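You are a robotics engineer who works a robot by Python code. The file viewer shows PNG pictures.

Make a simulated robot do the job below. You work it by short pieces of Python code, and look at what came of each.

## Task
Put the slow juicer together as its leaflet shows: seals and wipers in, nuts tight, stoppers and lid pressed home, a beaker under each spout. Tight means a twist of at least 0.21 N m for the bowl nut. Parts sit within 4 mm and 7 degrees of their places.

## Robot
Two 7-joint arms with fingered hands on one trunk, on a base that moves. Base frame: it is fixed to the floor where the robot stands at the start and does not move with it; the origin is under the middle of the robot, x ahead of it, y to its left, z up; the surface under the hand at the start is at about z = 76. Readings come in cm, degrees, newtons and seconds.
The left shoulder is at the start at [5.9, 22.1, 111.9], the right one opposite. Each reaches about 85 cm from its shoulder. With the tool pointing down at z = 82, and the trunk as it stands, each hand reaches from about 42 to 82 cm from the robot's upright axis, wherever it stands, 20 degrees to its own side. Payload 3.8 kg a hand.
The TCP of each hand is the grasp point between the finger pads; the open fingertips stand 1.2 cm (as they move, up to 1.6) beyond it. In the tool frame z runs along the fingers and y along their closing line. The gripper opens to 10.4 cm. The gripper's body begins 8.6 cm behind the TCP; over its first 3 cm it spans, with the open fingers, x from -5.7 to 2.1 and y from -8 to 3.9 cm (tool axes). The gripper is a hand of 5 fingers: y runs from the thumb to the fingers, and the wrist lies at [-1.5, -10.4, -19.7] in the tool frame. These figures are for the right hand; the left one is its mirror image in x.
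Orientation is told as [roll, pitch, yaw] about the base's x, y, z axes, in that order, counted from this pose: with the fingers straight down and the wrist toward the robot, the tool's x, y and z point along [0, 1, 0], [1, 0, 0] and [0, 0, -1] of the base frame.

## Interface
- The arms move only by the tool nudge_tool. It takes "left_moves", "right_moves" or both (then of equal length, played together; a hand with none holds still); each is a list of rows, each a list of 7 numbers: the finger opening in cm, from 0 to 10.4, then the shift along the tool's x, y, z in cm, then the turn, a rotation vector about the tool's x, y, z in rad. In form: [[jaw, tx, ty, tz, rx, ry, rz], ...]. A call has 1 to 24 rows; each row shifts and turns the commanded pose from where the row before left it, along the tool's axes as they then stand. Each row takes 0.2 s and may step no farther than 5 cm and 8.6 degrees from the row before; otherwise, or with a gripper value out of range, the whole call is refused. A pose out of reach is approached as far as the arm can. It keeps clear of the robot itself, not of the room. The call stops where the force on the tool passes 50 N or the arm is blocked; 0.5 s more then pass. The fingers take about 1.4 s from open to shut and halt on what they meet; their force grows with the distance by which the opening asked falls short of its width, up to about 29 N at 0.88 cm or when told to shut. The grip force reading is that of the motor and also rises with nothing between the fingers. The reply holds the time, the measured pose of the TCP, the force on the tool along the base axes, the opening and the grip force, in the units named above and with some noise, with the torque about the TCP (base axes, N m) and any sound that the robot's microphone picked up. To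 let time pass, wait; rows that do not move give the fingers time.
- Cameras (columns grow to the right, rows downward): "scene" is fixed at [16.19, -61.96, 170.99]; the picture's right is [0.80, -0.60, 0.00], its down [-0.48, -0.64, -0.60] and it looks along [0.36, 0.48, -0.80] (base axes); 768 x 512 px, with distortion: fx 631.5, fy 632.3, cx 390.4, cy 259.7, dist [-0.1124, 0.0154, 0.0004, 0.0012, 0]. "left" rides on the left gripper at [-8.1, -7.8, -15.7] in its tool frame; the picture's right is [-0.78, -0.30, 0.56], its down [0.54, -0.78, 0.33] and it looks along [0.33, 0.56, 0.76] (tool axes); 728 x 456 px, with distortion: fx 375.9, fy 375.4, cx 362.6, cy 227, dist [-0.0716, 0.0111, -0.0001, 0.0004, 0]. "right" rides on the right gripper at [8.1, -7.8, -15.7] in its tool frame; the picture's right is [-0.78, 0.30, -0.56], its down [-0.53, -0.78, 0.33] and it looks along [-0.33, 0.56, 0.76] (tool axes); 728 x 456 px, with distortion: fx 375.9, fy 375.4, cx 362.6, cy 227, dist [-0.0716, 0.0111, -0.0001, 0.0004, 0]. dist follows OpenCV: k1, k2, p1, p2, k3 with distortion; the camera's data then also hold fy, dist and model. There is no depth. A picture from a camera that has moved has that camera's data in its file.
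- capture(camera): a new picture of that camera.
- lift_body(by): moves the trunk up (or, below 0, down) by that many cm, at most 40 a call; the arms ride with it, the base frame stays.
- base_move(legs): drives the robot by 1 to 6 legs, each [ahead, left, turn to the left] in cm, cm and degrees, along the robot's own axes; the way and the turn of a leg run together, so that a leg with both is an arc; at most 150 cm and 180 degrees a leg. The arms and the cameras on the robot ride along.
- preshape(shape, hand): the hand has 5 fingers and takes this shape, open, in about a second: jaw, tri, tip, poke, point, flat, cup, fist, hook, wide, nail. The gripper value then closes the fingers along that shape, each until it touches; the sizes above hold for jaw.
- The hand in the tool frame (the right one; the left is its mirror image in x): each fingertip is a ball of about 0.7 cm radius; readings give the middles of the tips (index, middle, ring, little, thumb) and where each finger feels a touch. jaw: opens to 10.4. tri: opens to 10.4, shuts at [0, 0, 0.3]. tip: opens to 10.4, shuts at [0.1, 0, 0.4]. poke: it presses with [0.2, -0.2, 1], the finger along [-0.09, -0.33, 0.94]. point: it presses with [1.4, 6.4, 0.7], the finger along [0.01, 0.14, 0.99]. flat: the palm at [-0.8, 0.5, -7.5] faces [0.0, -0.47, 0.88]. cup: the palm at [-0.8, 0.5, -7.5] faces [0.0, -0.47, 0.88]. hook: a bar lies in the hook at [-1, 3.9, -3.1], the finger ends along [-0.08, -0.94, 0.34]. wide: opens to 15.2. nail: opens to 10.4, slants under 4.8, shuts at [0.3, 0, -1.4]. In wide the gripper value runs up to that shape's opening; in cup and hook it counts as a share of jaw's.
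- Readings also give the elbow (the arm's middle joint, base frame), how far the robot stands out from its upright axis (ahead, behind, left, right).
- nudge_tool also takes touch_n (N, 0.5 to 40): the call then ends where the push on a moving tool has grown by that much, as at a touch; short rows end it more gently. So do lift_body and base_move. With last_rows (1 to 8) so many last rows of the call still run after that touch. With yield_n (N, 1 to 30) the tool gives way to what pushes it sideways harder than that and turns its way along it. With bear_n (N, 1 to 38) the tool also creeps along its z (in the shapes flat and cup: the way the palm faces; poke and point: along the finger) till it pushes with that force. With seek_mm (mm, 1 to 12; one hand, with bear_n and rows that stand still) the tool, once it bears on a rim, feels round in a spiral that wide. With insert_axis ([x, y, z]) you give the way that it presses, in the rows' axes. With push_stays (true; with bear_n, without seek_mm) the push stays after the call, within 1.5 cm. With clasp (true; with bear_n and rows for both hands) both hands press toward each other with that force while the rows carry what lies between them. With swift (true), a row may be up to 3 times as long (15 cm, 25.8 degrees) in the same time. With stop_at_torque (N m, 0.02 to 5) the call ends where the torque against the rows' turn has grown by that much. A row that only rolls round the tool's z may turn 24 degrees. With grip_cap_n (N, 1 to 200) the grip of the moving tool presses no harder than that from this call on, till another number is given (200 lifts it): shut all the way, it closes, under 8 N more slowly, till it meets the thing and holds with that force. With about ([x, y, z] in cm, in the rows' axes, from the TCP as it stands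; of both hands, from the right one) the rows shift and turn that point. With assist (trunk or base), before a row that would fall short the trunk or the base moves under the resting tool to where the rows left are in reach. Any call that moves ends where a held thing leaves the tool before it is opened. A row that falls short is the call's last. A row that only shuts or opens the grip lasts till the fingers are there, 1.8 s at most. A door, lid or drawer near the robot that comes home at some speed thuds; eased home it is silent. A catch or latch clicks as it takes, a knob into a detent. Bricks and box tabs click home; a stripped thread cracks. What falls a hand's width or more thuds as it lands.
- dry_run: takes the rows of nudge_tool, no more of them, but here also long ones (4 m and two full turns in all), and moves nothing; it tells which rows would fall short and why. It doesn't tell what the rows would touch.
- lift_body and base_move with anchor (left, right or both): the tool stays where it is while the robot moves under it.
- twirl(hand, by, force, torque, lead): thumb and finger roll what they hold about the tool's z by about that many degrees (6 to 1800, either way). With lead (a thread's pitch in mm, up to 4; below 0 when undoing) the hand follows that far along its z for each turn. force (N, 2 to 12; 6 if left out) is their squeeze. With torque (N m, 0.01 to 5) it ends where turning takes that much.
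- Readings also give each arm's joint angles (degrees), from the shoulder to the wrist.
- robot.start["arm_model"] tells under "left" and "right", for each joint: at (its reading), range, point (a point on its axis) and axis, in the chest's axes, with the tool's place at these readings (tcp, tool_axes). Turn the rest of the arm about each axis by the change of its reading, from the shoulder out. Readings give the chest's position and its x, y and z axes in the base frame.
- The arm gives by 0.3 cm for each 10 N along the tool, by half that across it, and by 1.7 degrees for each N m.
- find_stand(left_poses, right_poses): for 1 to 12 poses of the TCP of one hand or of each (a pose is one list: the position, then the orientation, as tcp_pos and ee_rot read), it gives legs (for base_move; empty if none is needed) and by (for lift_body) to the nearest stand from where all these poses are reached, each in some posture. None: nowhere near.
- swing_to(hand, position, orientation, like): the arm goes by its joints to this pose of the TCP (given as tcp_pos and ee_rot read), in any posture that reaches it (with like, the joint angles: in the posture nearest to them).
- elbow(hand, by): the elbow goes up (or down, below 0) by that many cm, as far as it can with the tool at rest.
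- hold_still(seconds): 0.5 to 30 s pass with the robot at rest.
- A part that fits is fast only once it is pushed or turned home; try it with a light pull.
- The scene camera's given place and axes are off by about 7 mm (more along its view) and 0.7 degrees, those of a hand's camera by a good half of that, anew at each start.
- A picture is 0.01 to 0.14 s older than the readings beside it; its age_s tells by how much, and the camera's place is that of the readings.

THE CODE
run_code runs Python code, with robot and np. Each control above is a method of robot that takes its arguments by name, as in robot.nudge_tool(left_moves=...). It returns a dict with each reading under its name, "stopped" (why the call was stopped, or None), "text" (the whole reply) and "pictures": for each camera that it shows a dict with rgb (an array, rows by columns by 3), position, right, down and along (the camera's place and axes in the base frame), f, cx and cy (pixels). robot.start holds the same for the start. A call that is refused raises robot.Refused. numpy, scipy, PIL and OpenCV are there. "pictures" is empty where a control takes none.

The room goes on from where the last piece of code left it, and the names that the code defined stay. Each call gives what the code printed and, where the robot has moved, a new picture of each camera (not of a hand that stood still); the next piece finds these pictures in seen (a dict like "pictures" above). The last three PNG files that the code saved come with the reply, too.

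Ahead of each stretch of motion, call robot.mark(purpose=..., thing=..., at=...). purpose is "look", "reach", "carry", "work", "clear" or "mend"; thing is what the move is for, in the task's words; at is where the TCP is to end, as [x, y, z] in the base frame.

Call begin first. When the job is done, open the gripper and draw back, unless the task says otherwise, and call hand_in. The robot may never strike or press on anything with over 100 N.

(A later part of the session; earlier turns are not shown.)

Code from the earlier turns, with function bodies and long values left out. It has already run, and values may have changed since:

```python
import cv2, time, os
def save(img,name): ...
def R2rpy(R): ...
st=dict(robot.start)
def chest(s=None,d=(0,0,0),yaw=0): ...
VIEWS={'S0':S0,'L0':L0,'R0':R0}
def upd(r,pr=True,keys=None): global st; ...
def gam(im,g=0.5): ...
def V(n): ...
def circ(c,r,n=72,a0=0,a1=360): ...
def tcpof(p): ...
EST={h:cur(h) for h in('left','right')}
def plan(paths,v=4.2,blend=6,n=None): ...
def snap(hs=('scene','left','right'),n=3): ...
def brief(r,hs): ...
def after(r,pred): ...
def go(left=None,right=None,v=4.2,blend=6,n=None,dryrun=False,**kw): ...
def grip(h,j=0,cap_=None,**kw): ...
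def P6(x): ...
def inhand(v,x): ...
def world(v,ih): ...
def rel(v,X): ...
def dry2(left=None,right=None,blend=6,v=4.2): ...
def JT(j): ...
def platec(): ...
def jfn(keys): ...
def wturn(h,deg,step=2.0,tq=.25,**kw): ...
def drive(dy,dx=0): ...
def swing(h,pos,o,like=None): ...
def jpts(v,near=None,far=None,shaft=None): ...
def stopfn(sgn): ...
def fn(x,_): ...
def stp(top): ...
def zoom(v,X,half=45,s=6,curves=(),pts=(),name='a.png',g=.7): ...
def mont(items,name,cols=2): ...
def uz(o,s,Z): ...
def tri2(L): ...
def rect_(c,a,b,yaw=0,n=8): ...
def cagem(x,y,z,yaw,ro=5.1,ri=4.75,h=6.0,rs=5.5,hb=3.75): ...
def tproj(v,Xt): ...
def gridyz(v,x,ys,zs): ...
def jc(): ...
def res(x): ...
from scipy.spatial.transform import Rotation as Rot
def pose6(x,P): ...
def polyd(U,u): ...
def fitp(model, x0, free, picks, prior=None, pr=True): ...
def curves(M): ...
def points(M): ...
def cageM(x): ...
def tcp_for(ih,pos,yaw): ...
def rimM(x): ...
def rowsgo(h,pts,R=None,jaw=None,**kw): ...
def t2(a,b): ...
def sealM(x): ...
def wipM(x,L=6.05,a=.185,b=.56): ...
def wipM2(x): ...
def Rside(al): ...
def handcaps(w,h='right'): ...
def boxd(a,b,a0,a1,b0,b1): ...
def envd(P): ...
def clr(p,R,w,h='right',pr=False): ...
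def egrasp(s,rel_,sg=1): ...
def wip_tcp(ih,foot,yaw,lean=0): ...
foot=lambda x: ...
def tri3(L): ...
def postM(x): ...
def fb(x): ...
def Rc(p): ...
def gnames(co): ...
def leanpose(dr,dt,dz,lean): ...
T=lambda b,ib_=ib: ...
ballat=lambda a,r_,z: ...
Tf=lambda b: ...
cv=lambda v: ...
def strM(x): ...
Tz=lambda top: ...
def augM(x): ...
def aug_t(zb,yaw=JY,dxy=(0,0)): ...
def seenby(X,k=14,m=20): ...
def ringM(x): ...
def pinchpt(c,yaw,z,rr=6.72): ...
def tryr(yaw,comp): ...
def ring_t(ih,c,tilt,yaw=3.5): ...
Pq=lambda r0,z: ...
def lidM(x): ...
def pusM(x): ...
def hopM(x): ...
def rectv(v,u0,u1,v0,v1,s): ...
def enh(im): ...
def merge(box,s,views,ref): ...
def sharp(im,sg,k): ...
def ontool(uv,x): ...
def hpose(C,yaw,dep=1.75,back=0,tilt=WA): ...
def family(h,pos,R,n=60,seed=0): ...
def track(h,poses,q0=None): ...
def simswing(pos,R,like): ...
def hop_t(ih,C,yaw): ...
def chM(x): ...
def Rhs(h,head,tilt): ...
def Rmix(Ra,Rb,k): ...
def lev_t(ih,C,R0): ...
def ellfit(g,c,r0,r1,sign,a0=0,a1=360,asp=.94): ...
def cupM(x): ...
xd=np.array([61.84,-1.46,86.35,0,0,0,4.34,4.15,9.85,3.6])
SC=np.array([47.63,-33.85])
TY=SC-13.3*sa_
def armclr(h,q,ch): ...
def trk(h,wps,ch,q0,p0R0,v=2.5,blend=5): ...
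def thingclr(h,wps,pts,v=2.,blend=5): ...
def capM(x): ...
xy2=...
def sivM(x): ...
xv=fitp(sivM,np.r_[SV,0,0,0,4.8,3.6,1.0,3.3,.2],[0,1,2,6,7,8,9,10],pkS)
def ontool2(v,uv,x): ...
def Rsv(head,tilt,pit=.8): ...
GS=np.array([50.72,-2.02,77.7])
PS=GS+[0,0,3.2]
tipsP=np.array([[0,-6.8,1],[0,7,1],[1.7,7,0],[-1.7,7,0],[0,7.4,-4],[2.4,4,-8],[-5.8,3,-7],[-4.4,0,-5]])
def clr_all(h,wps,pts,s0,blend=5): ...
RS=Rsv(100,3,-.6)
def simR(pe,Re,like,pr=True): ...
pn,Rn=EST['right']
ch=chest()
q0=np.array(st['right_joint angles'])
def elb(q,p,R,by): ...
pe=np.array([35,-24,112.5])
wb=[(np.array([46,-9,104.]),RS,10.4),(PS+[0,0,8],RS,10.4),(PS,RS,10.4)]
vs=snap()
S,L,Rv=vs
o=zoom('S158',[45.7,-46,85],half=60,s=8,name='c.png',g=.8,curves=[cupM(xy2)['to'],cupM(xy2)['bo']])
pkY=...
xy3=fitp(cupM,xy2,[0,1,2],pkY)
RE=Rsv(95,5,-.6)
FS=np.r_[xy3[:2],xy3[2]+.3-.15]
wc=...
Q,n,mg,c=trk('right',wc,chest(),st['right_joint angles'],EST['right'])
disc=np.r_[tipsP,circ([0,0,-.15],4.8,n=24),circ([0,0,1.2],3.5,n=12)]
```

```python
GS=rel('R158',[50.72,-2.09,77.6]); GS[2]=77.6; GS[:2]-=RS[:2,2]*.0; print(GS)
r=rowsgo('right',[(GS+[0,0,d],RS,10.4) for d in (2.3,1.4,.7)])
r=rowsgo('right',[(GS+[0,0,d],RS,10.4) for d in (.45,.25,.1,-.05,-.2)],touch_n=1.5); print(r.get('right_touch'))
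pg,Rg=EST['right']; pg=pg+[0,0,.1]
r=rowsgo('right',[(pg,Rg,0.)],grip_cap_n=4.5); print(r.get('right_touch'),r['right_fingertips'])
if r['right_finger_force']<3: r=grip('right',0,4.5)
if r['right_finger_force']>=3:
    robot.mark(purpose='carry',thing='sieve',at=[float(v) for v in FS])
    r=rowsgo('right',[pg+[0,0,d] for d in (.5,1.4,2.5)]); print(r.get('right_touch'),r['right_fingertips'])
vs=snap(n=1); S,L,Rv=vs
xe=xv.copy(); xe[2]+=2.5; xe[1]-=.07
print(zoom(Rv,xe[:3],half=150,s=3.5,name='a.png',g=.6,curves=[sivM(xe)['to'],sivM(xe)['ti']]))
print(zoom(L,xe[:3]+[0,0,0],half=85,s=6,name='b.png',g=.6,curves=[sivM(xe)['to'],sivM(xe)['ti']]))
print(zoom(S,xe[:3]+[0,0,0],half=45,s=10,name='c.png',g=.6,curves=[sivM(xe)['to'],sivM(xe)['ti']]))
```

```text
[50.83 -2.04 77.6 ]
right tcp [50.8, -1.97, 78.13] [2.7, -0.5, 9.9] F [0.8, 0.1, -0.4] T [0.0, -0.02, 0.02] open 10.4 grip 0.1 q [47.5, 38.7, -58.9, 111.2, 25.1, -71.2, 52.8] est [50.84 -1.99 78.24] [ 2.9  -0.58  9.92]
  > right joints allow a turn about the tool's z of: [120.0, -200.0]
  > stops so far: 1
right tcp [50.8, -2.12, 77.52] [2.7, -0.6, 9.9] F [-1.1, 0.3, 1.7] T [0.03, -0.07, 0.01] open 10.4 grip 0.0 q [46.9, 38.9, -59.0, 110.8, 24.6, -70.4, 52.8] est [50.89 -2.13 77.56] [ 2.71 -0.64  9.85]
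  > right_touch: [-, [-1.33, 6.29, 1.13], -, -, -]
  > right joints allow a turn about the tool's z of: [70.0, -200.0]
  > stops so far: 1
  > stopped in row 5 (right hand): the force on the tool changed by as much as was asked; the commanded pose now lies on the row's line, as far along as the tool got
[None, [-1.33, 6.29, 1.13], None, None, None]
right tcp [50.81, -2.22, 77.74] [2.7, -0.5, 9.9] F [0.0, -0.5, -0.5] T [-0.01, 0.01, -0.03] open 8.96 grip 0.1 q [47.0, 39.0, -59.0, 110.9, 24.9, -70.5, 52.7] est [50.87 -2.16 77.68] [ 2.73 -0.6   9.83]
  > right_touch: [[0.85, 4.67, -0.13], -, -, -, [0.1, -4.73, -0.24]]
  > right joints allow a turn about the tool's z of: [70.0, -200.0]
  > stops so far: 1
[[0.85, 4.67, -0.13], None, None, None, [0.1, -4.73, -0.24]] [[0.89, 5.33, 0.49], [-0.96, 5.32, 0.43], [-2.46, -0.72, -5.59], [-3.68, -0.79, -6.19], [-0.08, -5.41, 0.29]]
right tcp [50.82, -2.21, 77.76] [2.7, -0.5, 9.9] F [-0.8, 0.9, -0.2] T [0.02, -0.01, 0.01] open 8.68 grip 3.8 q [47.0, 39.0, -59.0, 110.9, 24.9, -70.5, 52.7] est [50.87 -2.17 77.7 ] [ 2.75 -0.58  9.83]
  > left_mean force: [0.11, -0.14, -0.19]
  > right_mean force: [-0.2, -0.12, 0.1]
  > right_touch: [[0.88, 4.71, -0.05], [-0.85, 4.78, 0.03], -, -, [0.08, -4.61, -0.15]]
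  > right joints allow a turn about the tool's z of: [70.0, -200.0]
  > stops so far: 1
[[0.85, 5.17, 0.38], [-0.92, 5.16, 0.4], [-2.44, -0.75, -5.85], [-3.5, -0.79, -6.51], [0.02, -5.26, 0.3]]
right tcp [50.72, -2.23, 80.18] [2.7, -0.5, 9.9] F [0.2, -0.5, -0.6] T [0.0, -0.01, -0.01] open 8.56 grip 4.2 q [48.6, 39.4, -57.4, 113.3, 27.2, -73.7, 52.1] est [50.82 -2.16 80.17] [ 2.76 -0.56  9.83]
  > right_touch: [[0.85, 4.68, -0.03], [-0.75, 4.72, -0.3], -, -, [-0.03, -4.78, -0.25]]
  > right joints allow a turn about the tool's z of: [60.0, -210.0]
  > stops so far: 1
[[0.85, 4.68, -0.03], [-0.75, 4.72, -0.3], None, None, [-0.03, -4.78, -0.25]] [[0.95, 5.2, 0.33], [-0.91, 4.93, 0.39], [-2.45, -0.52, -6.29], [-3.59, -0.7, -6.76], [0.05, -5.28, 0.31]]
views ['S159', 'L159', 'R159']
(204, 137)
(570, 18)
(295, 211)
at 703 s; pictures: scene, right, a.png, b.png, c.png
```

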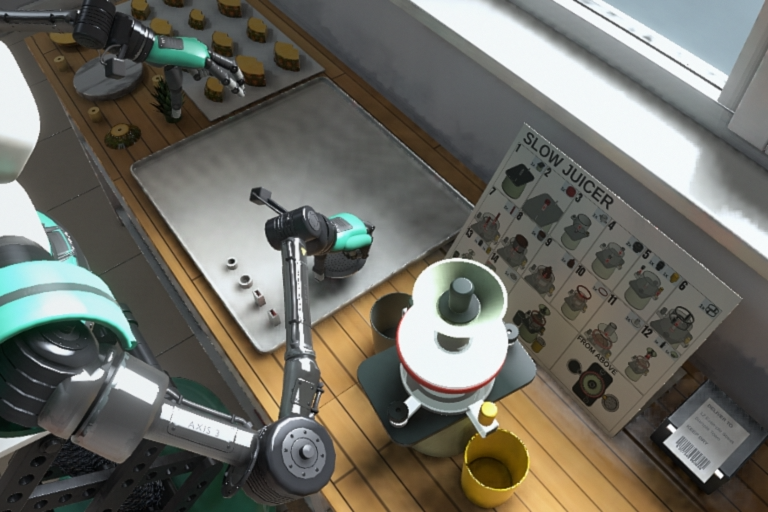

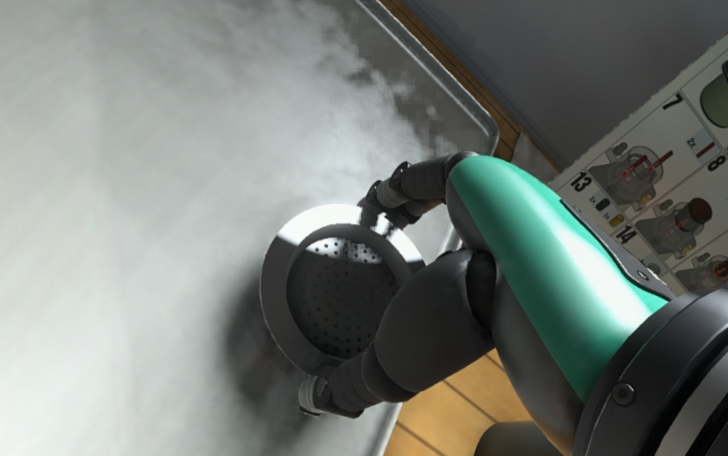

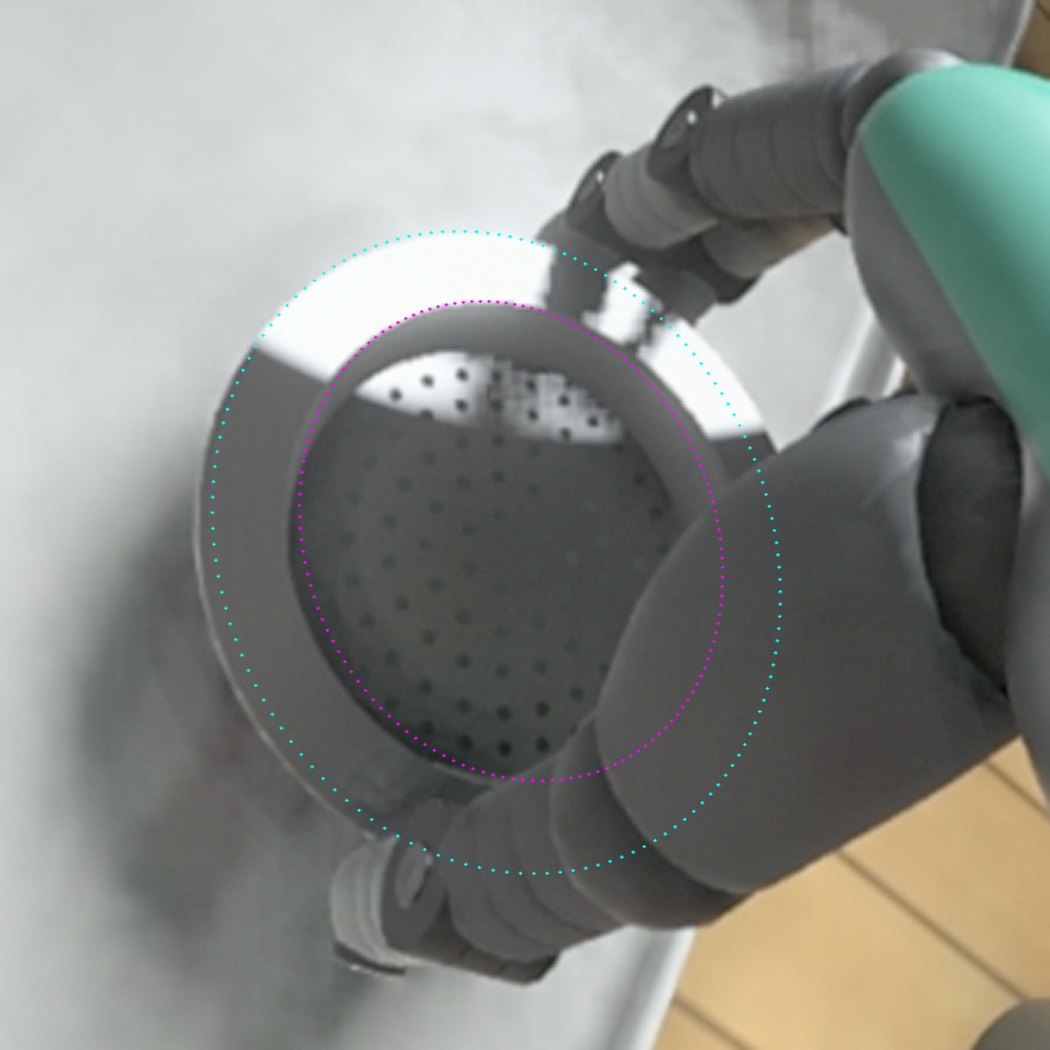

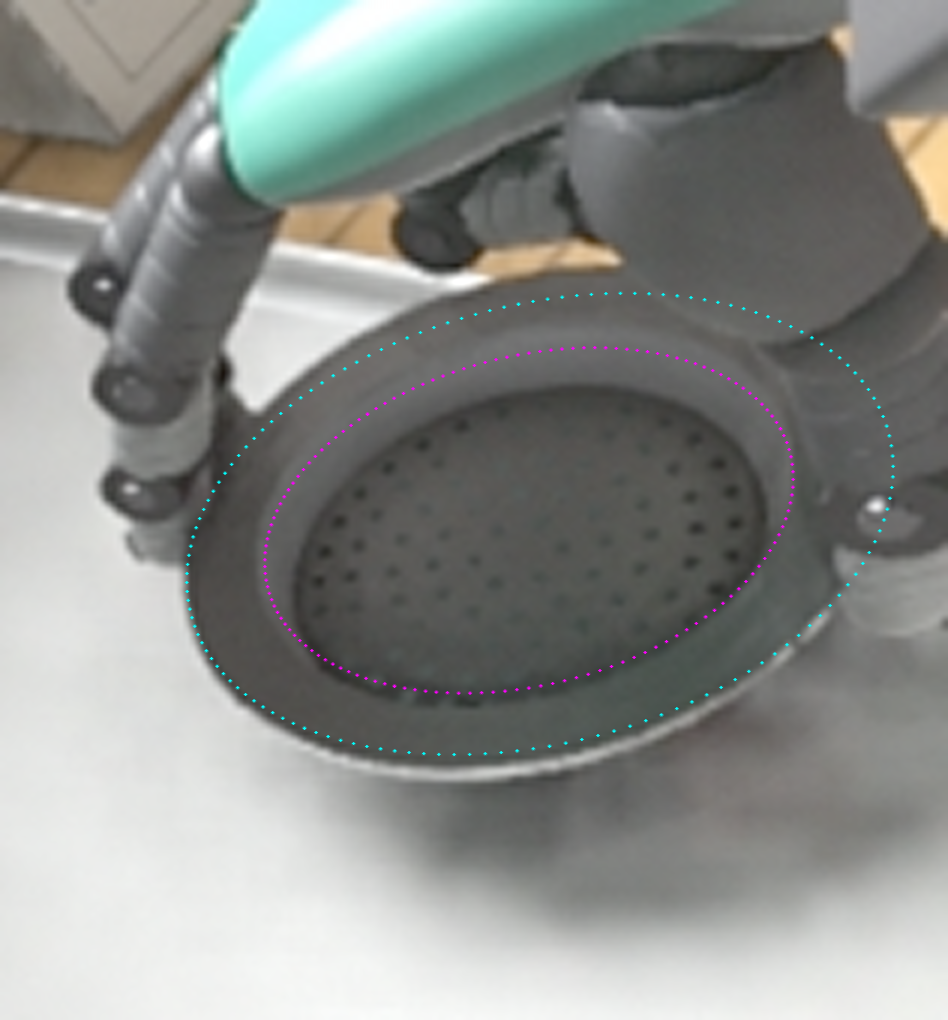

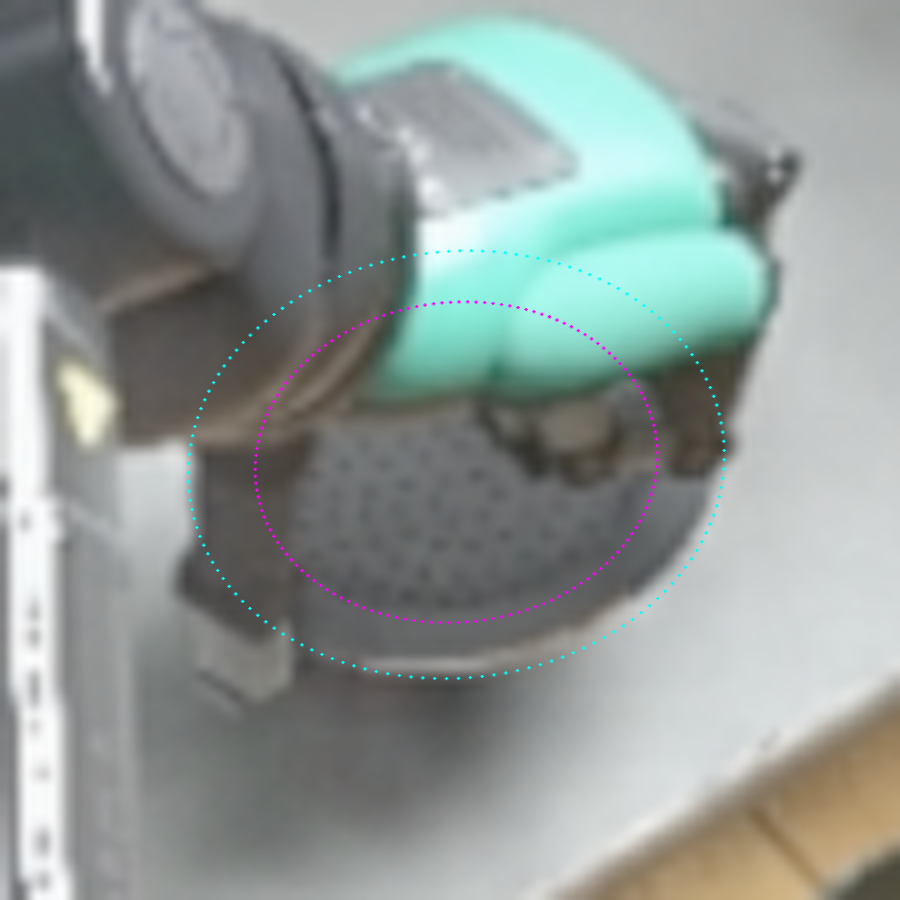

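```python
vs=snap(('left','right'),n=1); L,Rv=vs
pk=[('R159',(204,137),3.5,dict(to=[(198,530),(213,420),(255,343),(340,268),(450,231),(540,243),(690,322),(750,395),(778,450),(215,650),(280,765),(360,832)],ti=[(290,520),(315,405),(400,322),(490,302),(580,325),(680,405),(730,490),(320,650),(400,745),(480,778)])),
 ('L159',(570,18),6,dict(to=[(187,580),(250,418),(350,335),(470,285),(600,266),(215,675),(320,745),(460,768),(620,738),(750,672),(820,615)],ti=[(257,560),(300,450),(420,365),(580,325),(760,590),(640,668),(470,704),(330,668)]))]
xs1=fitp(sivM,xe,[0,1,2,3,4],pk)
ihs=inhand('R159',xs1[:6]); print(ihs[0].round(2),ihs[1][:,2].round(3))
zoom(L,xe[:3],half=85,s=6,name='b.png',g=.6,curves=[sivM(xs1)['to'],sivM(xs1)['ti']])
a=V('L159')['rgb'].astype(float); b=V(L)['rgb'].astype(float); print(np.abs(a-b)[40:160,600:720].mean())
```

```text
views ['L160', 'R160']
fit [50.56 -2.04 80.56 -5.61 -4.11  0.    4.76  3.57  1.07  3.2   0.36] rms 1.0 max 2.67
[ 0.21 -0.07 -0.37] [ 0.16 -0.04 -0.99]
8.04675925925926
at 703 s; pictures: b.png
```

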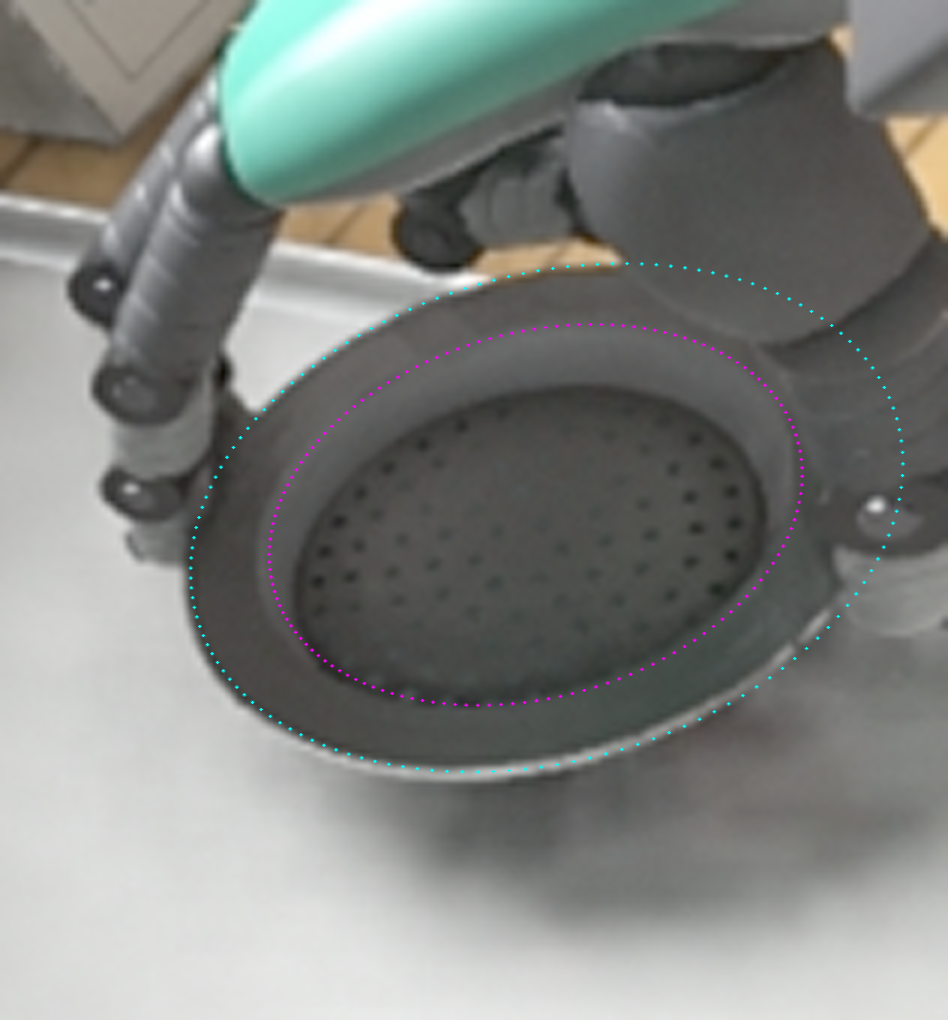

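```python
r=robot.hold_still(seconds=1.0); upd(r,False); print(r['right_touch'],r['right_fingertips'],r['right_finger_force'])
vs=snap(('left','right'),n=1); L,Rv=vs
xw=np.r_[world(Rv,ihs),xv[6:]]
print(zoom(Rv,xe[:3],half=150,s=3.5,name='a.png',g=.6,curves=[sivM(xw)['to'],sivM(xw)['ti']]))
print(zoom(L,xe[:3],half=85,s=6,name='b.png',g=.6,curves=[sivM(xs1)['to'],sivM(xs1)['ti']]))
a=gam(V('R159')['rgb'].astype(np.float32),.6)[190:420,240:450].mean(2); b=gam(V(Rv)['rgb'].astype(np.float32),.6)[190:420,240:450].mean(2)
save(cv2.resize(np.dstack([a,b,b]).astype(np.uint8),None,fx=4,fy=4,interpolation=cv2.INTER_CUBIC),'c.png')
```

```text
[[0.95, 4.69, -0.06], [-0.7, 4.76, -0.32], None, None, [-0.03, -4.72, -0.14]] [[0.95, 5.2, 0.33], [-0.91, 4.93, 0.39], [-2.45, -0.52, -6.29], [-3.59, -0.7, -6.76], [0.05, -5.28, 0.31]] 4.5
views ['L161', 'R161']
(205, 137)
(570, 18)
at 704 s; pictures: scene, a.png, b.png, c.png
```

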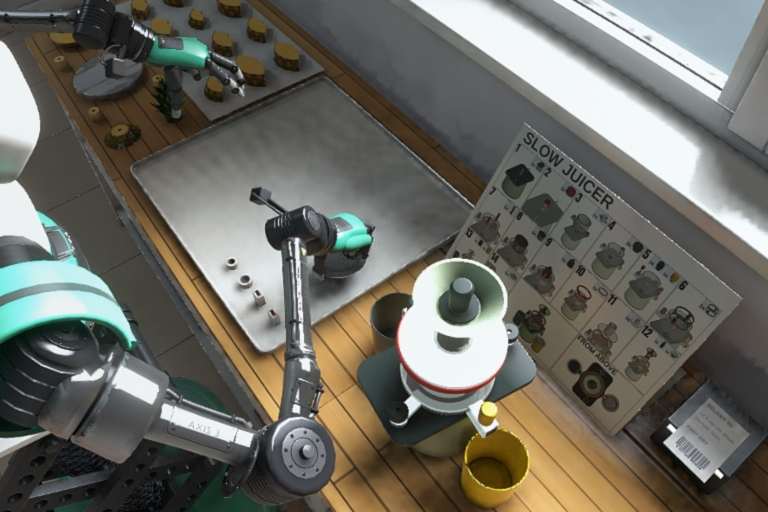

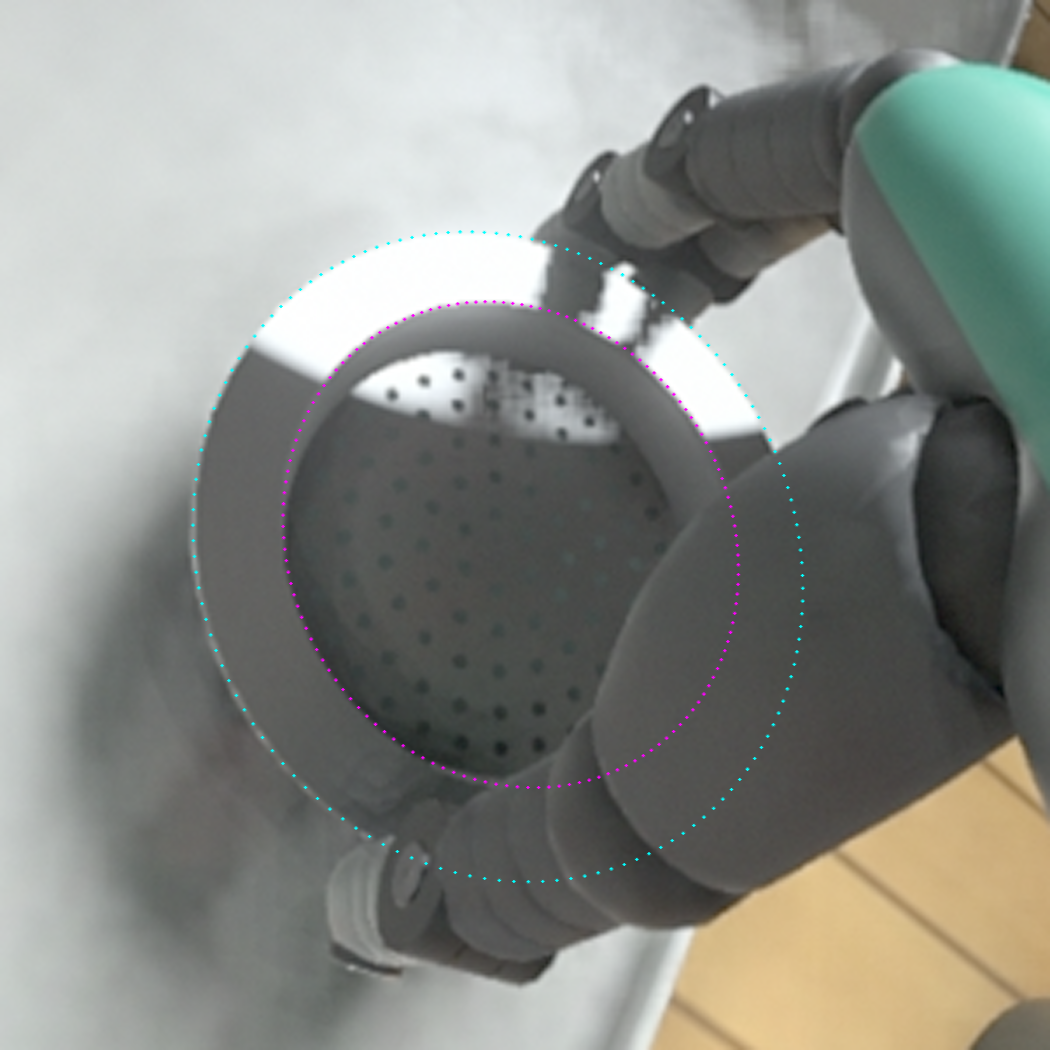

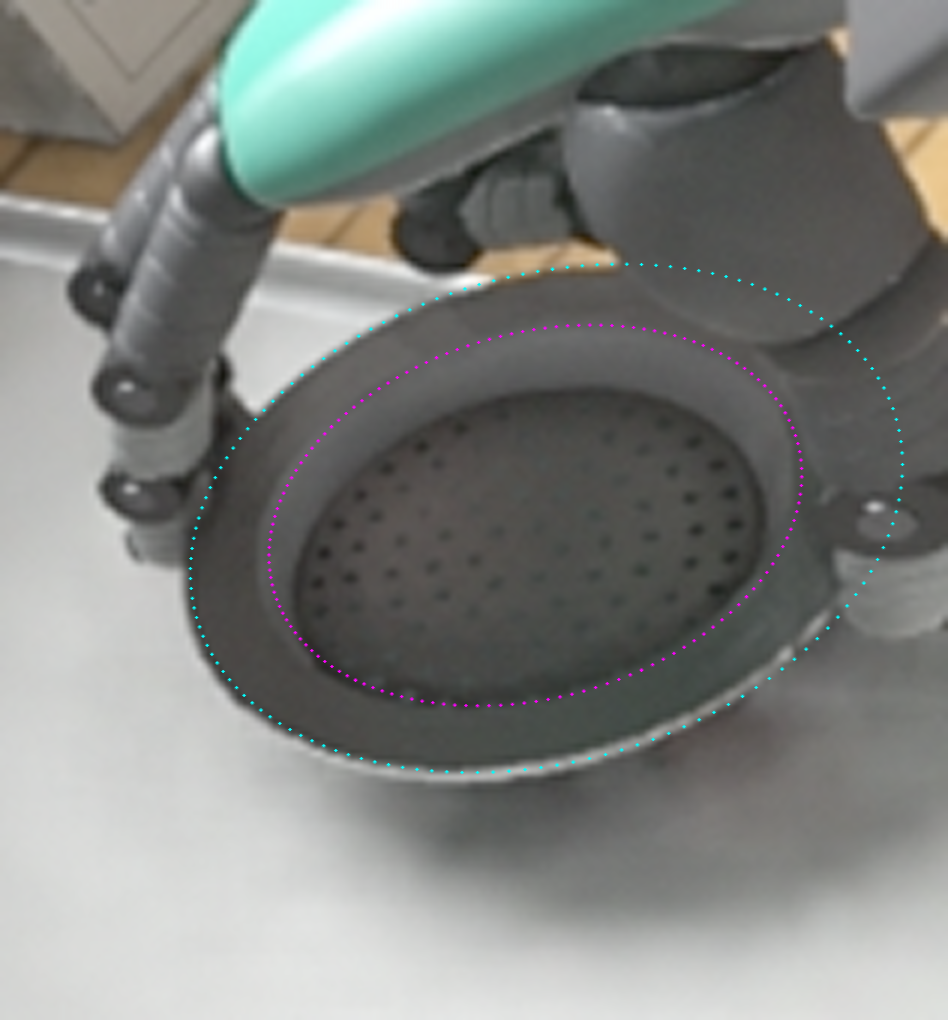

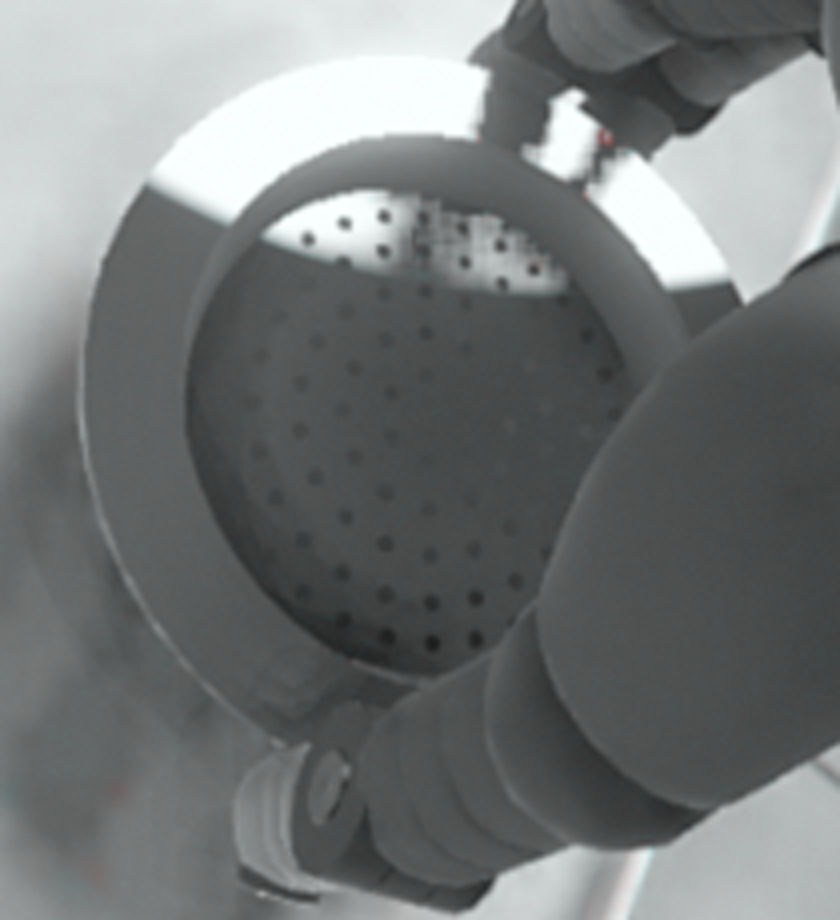

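```python
nz=np.array([.155,-.015,-1]); nz/=np.linalg.norm(nz); ax=np.cross([0,1,0],nz); ax/=np.linalg.norm(ax)
ihs2=(np.array([.2,-.05,-.28]),np.c_[ax,np.cross(nz,ax),nz])
YC=np.array([45.78,-46.88,86.2+.28])
FS,RE=lev_t(ihs2,YC,Rhs('right',92,9)); print(FS,R2rpy(RE))
RC=lev_t(ihs2,YC,Rhs('right',98,9))[1]
wc=[(np.array([49.5,-5,91.]),RC),(np.array([44,-20,114.]),RC),(np.array([42,-33,116]),RE),(np.array([42,-45,114.5]),RE),(np.array([44,-54,104.]),RE),(FS+[-.9,-7.5,6],RE),(FS+[-.8,-6.2,2.3],RE)]
print(clr_all('right',wc,disc,EST['right'],blend=4), len(plan({'right':wc},4.6,4)['right']))
Q,n,mg,c=trk('right',wc,chest(),st['right_joint angles'],EST['right']); print(round(n,2),mg.round(0),round(c,1))
dry2(right=wc,v=4.6,blend=4)
```

```text
[ 45.83 -47.03  86.17] [8.81 0.85 2.  ]
{'juicer': 4.5, 'dark': 7.3, 'plate': 7.8, 'nut': 13.0, 'spout': 4.2} 23
0.02 [ 80.  63.  91.  17.  69.  11. 120.] 5.7
23 ['every row is in reach']
at 704 s; pictures: scene
```

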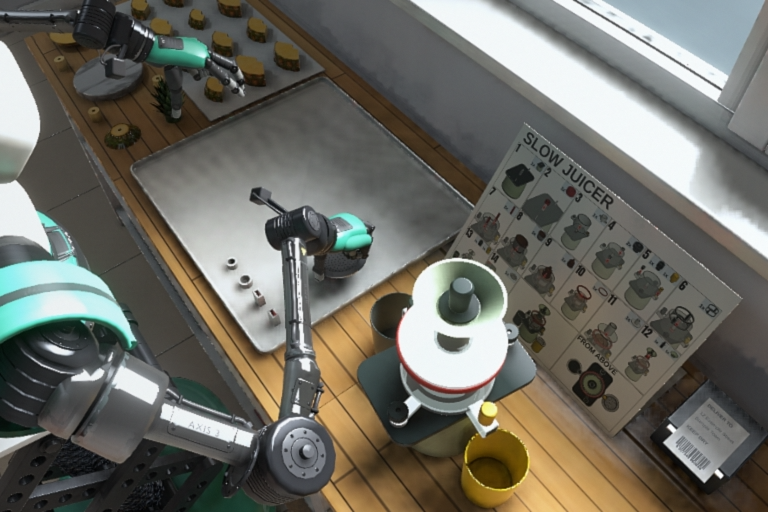

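```python
robot.mark(purpose='carry',thing='sieve',at=[float(v) for v in FS])
r=go(right=wc,v=4.6,blend=4); print(r.get('right_touch'),r['right_fingertips'])
vs=snap(('scene','right'),n=2); S,Rv=vs
xw=np.r_[world(Rv,ihs2),xv[6:]]; print(xw.round(2))
xyb=np.r_[45.78,-46.88,86.2,0,0,0,xd[6:]]
print(zoom(Rv,xw[:3]+[0,3,0],half=170,s=3,name='a.png',g=.6,curves=[sivM(xw)['to'],sivM(xw)['ti'],cupM(xyb)['to'],circ([46.3,-43,95.1],.92)]))
print(zoom(S,xw[:3]+[0,4,0],half=70,s=7,name='c.png',g=.7,curves=[sivM(xw)['to'],sivM(xw)['ti'],cupM(xyb)['to']]))
```

```text
right tcp [45.26, -53.27, 88.16] [9.0, 0.8, 2.3] F [-0.3, 0.2, -0.7] T [-0.01, 0.02, 0.0] open 8.21 grip 4.5 q [13.5, 52.2, 33.3, 80.0, 67.1, -84.8, -25.5] est [ 45.09 -53.25  88.35] [8.88 0.83 2.08]
  > right_touch: [[0.88, 4.82, -0.14], [-0.51, 4.84, -0.62], -, -, [0.12, -4.58, -0.26]]
  > right joints allow a turn about the tool's z of: [170.0, -60.0]
  > stops so far: 1
[[0.88, 4.82, -0.14], [-0.51, 4.84, -0.62], None, None, [0.12, -4.58, -0.26]] [[0.95, 5.2, 0.33], [-0.98, 4.84, 0.49], [-2.51, -0.52, -6.3], [-3.7, -0.63, -6.86], [-0.08, -5.22, 0.27]]
views ['S162', 'R162']
[ 45.11 -53.12  88.4    0.04   0.18 -87.84   4.76   3.57   1.07   3.2    0.36]
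(133, 88)
(436, 398)
at 709 s; pictures: scene, right, a.png, c.png
```

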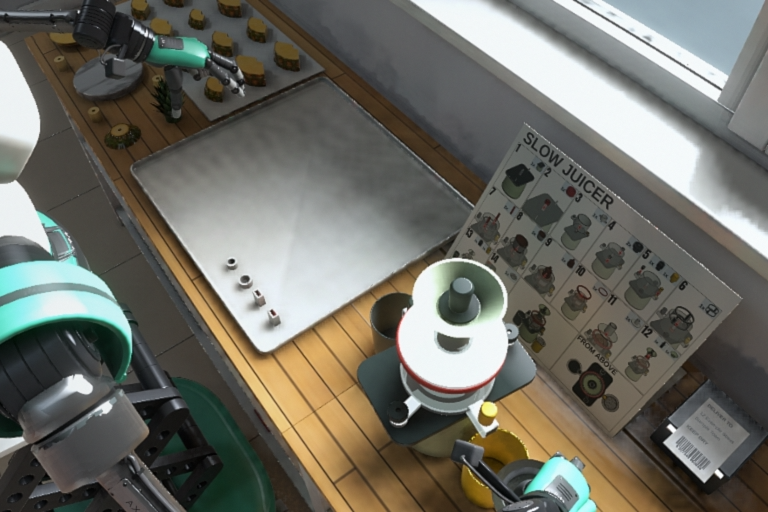

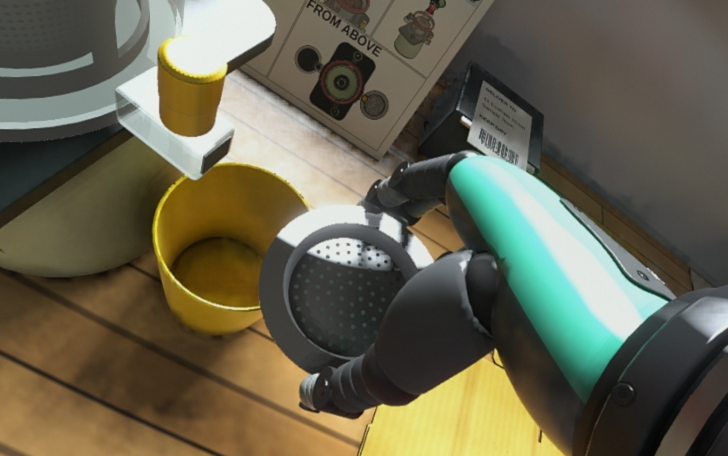

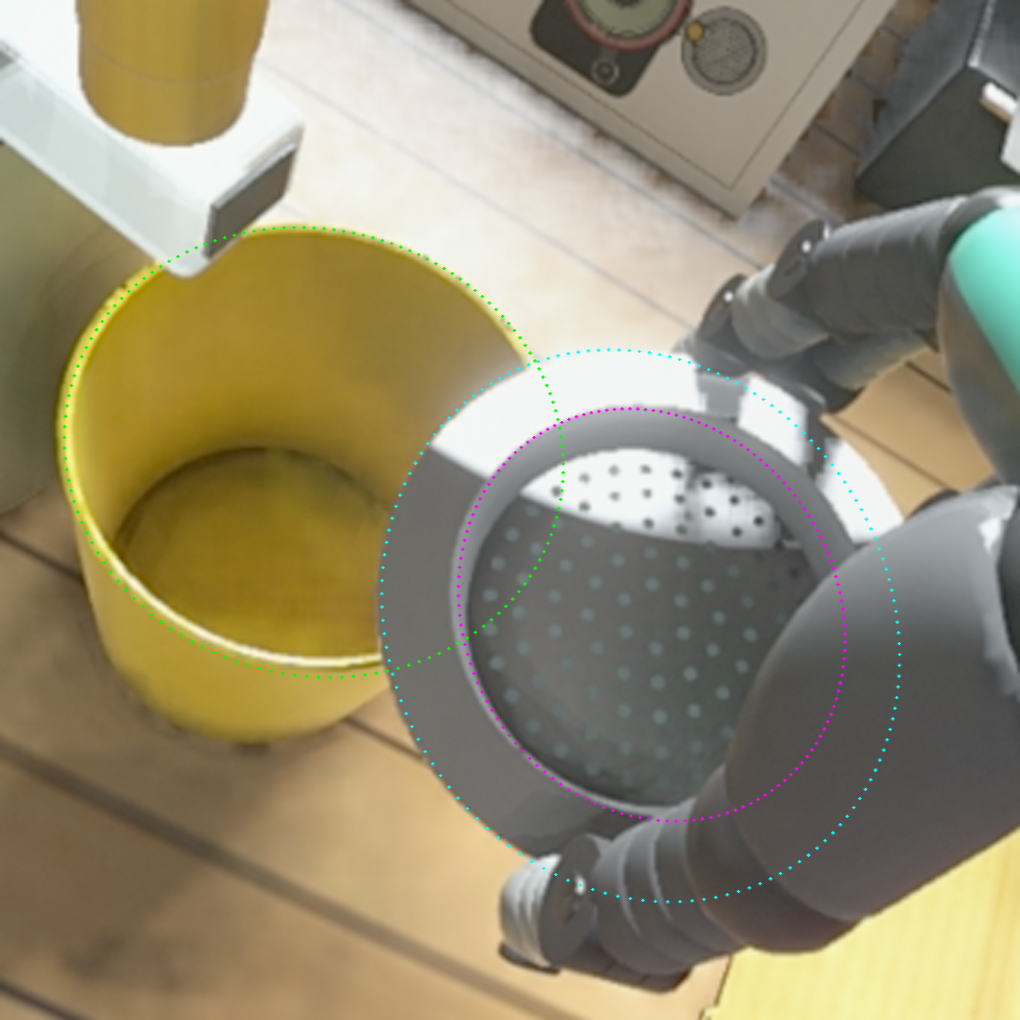

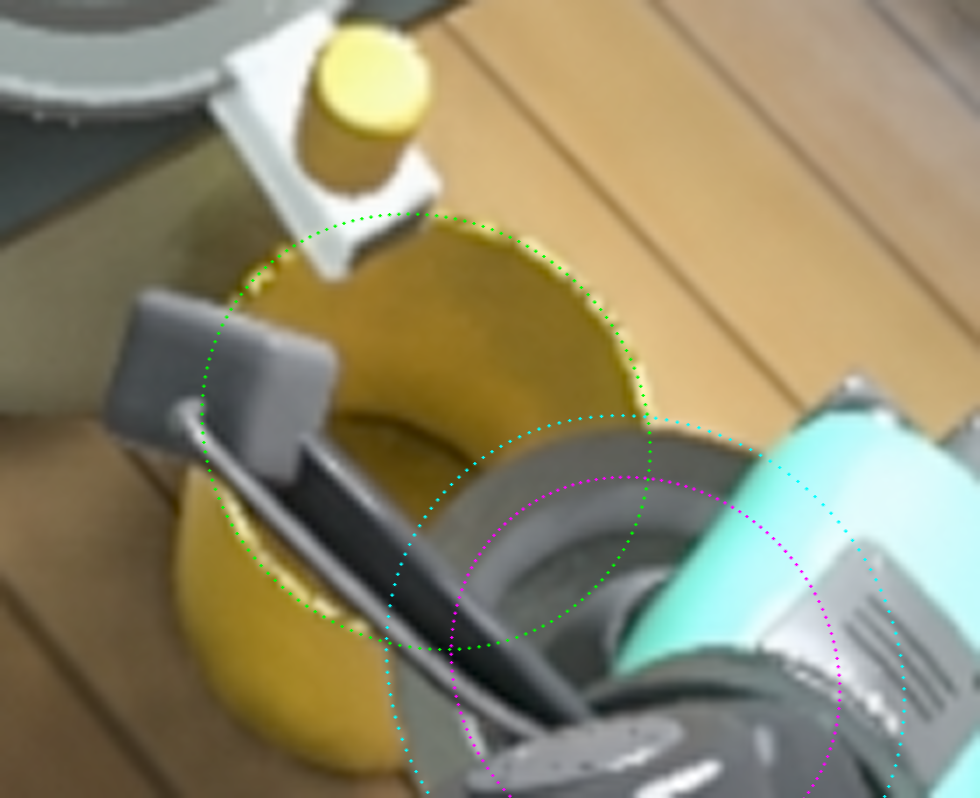

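```python
pk=[('R162',(133,88),3,dict(to=[(378,620),(388,535),(430,445),(500,380),(600,352),(680,355),(770,388),(835,435),(900,522),(400,715),(455,795),(530,853)],ti=[(452,600),(470,510),(540,432),(630,407),(720,422),(810,482),(857,545),(475,700),(560,785),(650,818)])),
 ('S162',(436,398),7,dict(to=[(393,680),(400,590),(450,505),(540,443),(640,426),(740,450),(410,770)],ti=[(470,600),(520,525),(620,487),(700,500)]))]
xs2=fitp(sivM,np.r_[xw[:3],-5,0,0,xv[6:]],[0,1,2,3,4],pk)
xs2r=fitp(sivM,xs2,[0,1,2,3,4],pk[:1])
pkY2=[('R162',(133,88),3,dict(to=[(58,410),(80,330),(150,268),(300,223),(400,243),(480,292),(533,355),(70,500),(120,590),(200,645),(300,670),(375,667)])),pkY[0]]
xy4=fitp(cupM,xy3,[0,1,2],pkY2)
ihs3=inhand('R162',xs2[:6]); print(ihs3[0].round(2),ihs3[1][:,2].round(3)); print(tcpof(VIEWS['R162'])[0],EST['right'][0])
zoom('R162',xw[:3]+[0,3,0],half=170,s=3,name='a.png',g=.6,curves=[sivM(xs2)['to'],sivM(xs2)['ti'],cupM(xy4)['to'],sivM(xs2)['bi']])
```

```text
fit [ 45.23 -53.09  88.36 -10.97  -4.11   0.     4.76   3.57   1.07   3.2    0.36] rms 1.01 max 2.93
fit [ 45.06 -53.05  88.77  -9.16  -1.06   0.     4.76   3.57   1.07   3.2    0.36] rms 0.96 max 2.17
fit [ 45.77 -46.79  86.32   0.     0.     0.     4.34   4.15   9.85   3.95] rms 0.91 max 2.19
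[ 0.22  0.07 -0.24] [ 0.34 -0.08 -0.94]
[ 45.16 -53.27  88.09] [ 45.09 -53.25  88.35]
at 709 s; pictures: a.png
```

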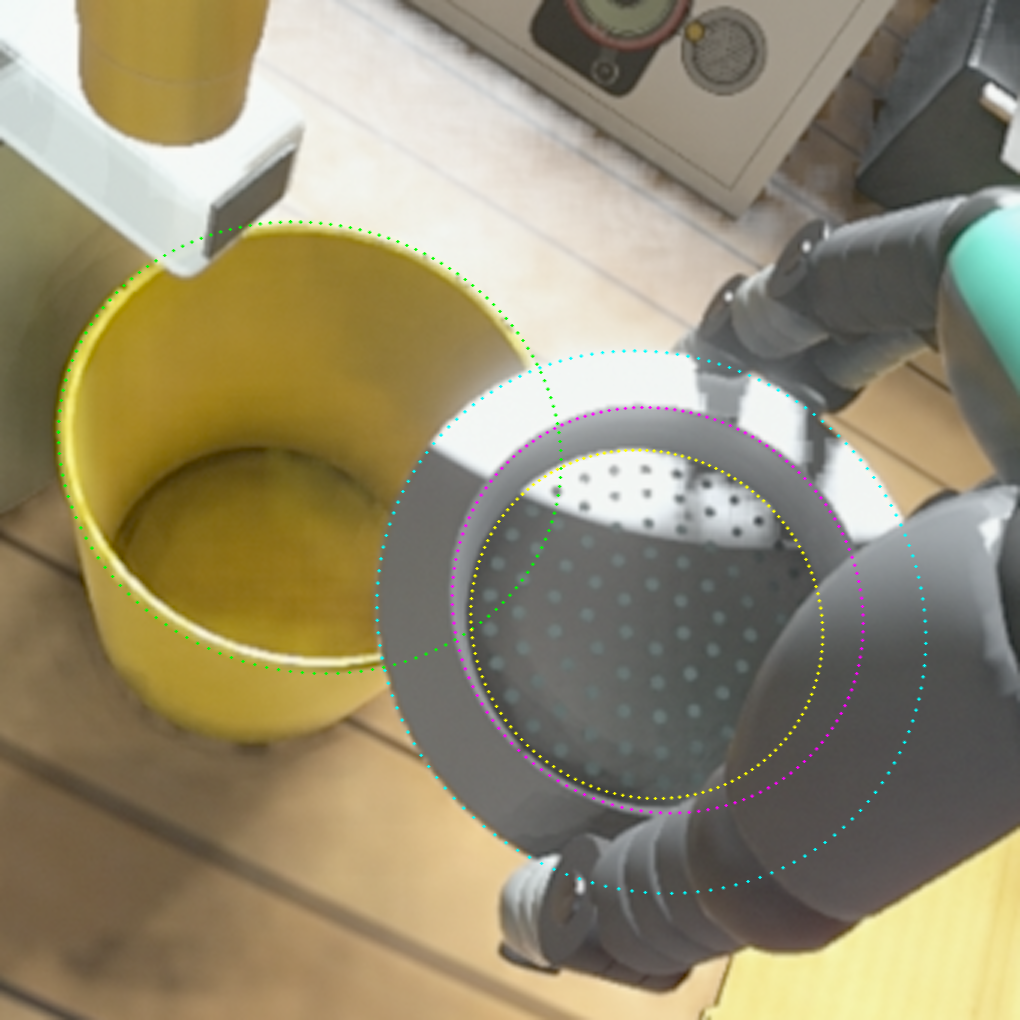

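```python
p0_,R0_=EST['right']; pv=tcpof(VIEWS['R162'])[0]
sc=np.array([45.18,-53.08,88.45])+(p0_-pv)*[1,1,.5]
def sv_pose(k,d):
    Rk=Rot.from_euler('xyz',[10.5*k,2.2*k,0],degrees=True).as_matrix(); return (sc+Rk@(p0_-sc)+np.array(d),Rk@R0_)
D_=np.array([.59,6.2,0])
seq=[sv_pose(.2,D_*.03+[0,0,.1]),sv_pose(.55,D_*.12+[0,0,.2]),sv_pose(.85,D_*.3+[0,0,.2]),sv_pose(1,D_*.55+[0,0,.15]),sv_pose(1,D_*.78+[0,0,.1]),sv_pose(1,D_*.93),sv_pose(1,D_+[0,0,-.1])]
r=rowsgo('right',seq); print(r.get('right_touch'))
vs=snap(('scene','right'),n=2); S,Rv=vs
xw=np.r_[world(Rv,ihs3),xv[6:]]; print(xw.round(2))
print(zoom(Rv,xw[:3]+[0,1,0],half=170,s=3,name='a.png',g=.6,curves=[sivM(xw)['to'],sivM(xw)['ti'],cupM(xy4)['to'],cupM(xy4)['bo']]))
print(zoom(S,xw[:3]+[0,0,-2],half=60,s=8,name='c.png',g=.7,curves=[sivM(xw)['to'],sivM(xw)['ti'],cupM(xy4)['to']]))
```

```text
right tcp [45.62, -46.81, 88.2] [19.6, 2.5, 2.4] F [0.3, 0.6, 0.0] T [0.0, -0.03, 0.0] open 8.21 grip 4.1 q [14.2, 48.3, 31.7, 84.8, 70.6, -89.2, -16.0] est [ 45.66 -46.95  88.19] [19.51  2.59  2.26]
  > right_touch: [[0.95, 4.74, -0.15], [-0.56, 4.74, -0.62], -, -, [0.1, -4.6, -0.21]]
  > right joints allow a turn about the tool's z of: [170.0, -70.0]
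  > stops so far: 1
[[0.95, 4.74, -0.15], [-0.56, 4.74, -0.62], None, None, [0.1, -4.6, -0.21]]
views ['S163', 'R163']
[ 45.74 -46.78  88.36  -0.42  -1.94  -0.68   4.76   3.57   1.07   3.2    0.36]
(166, 107)
(435, 397)
at 710 s; pictures: scene, right, a.png, c.png
```

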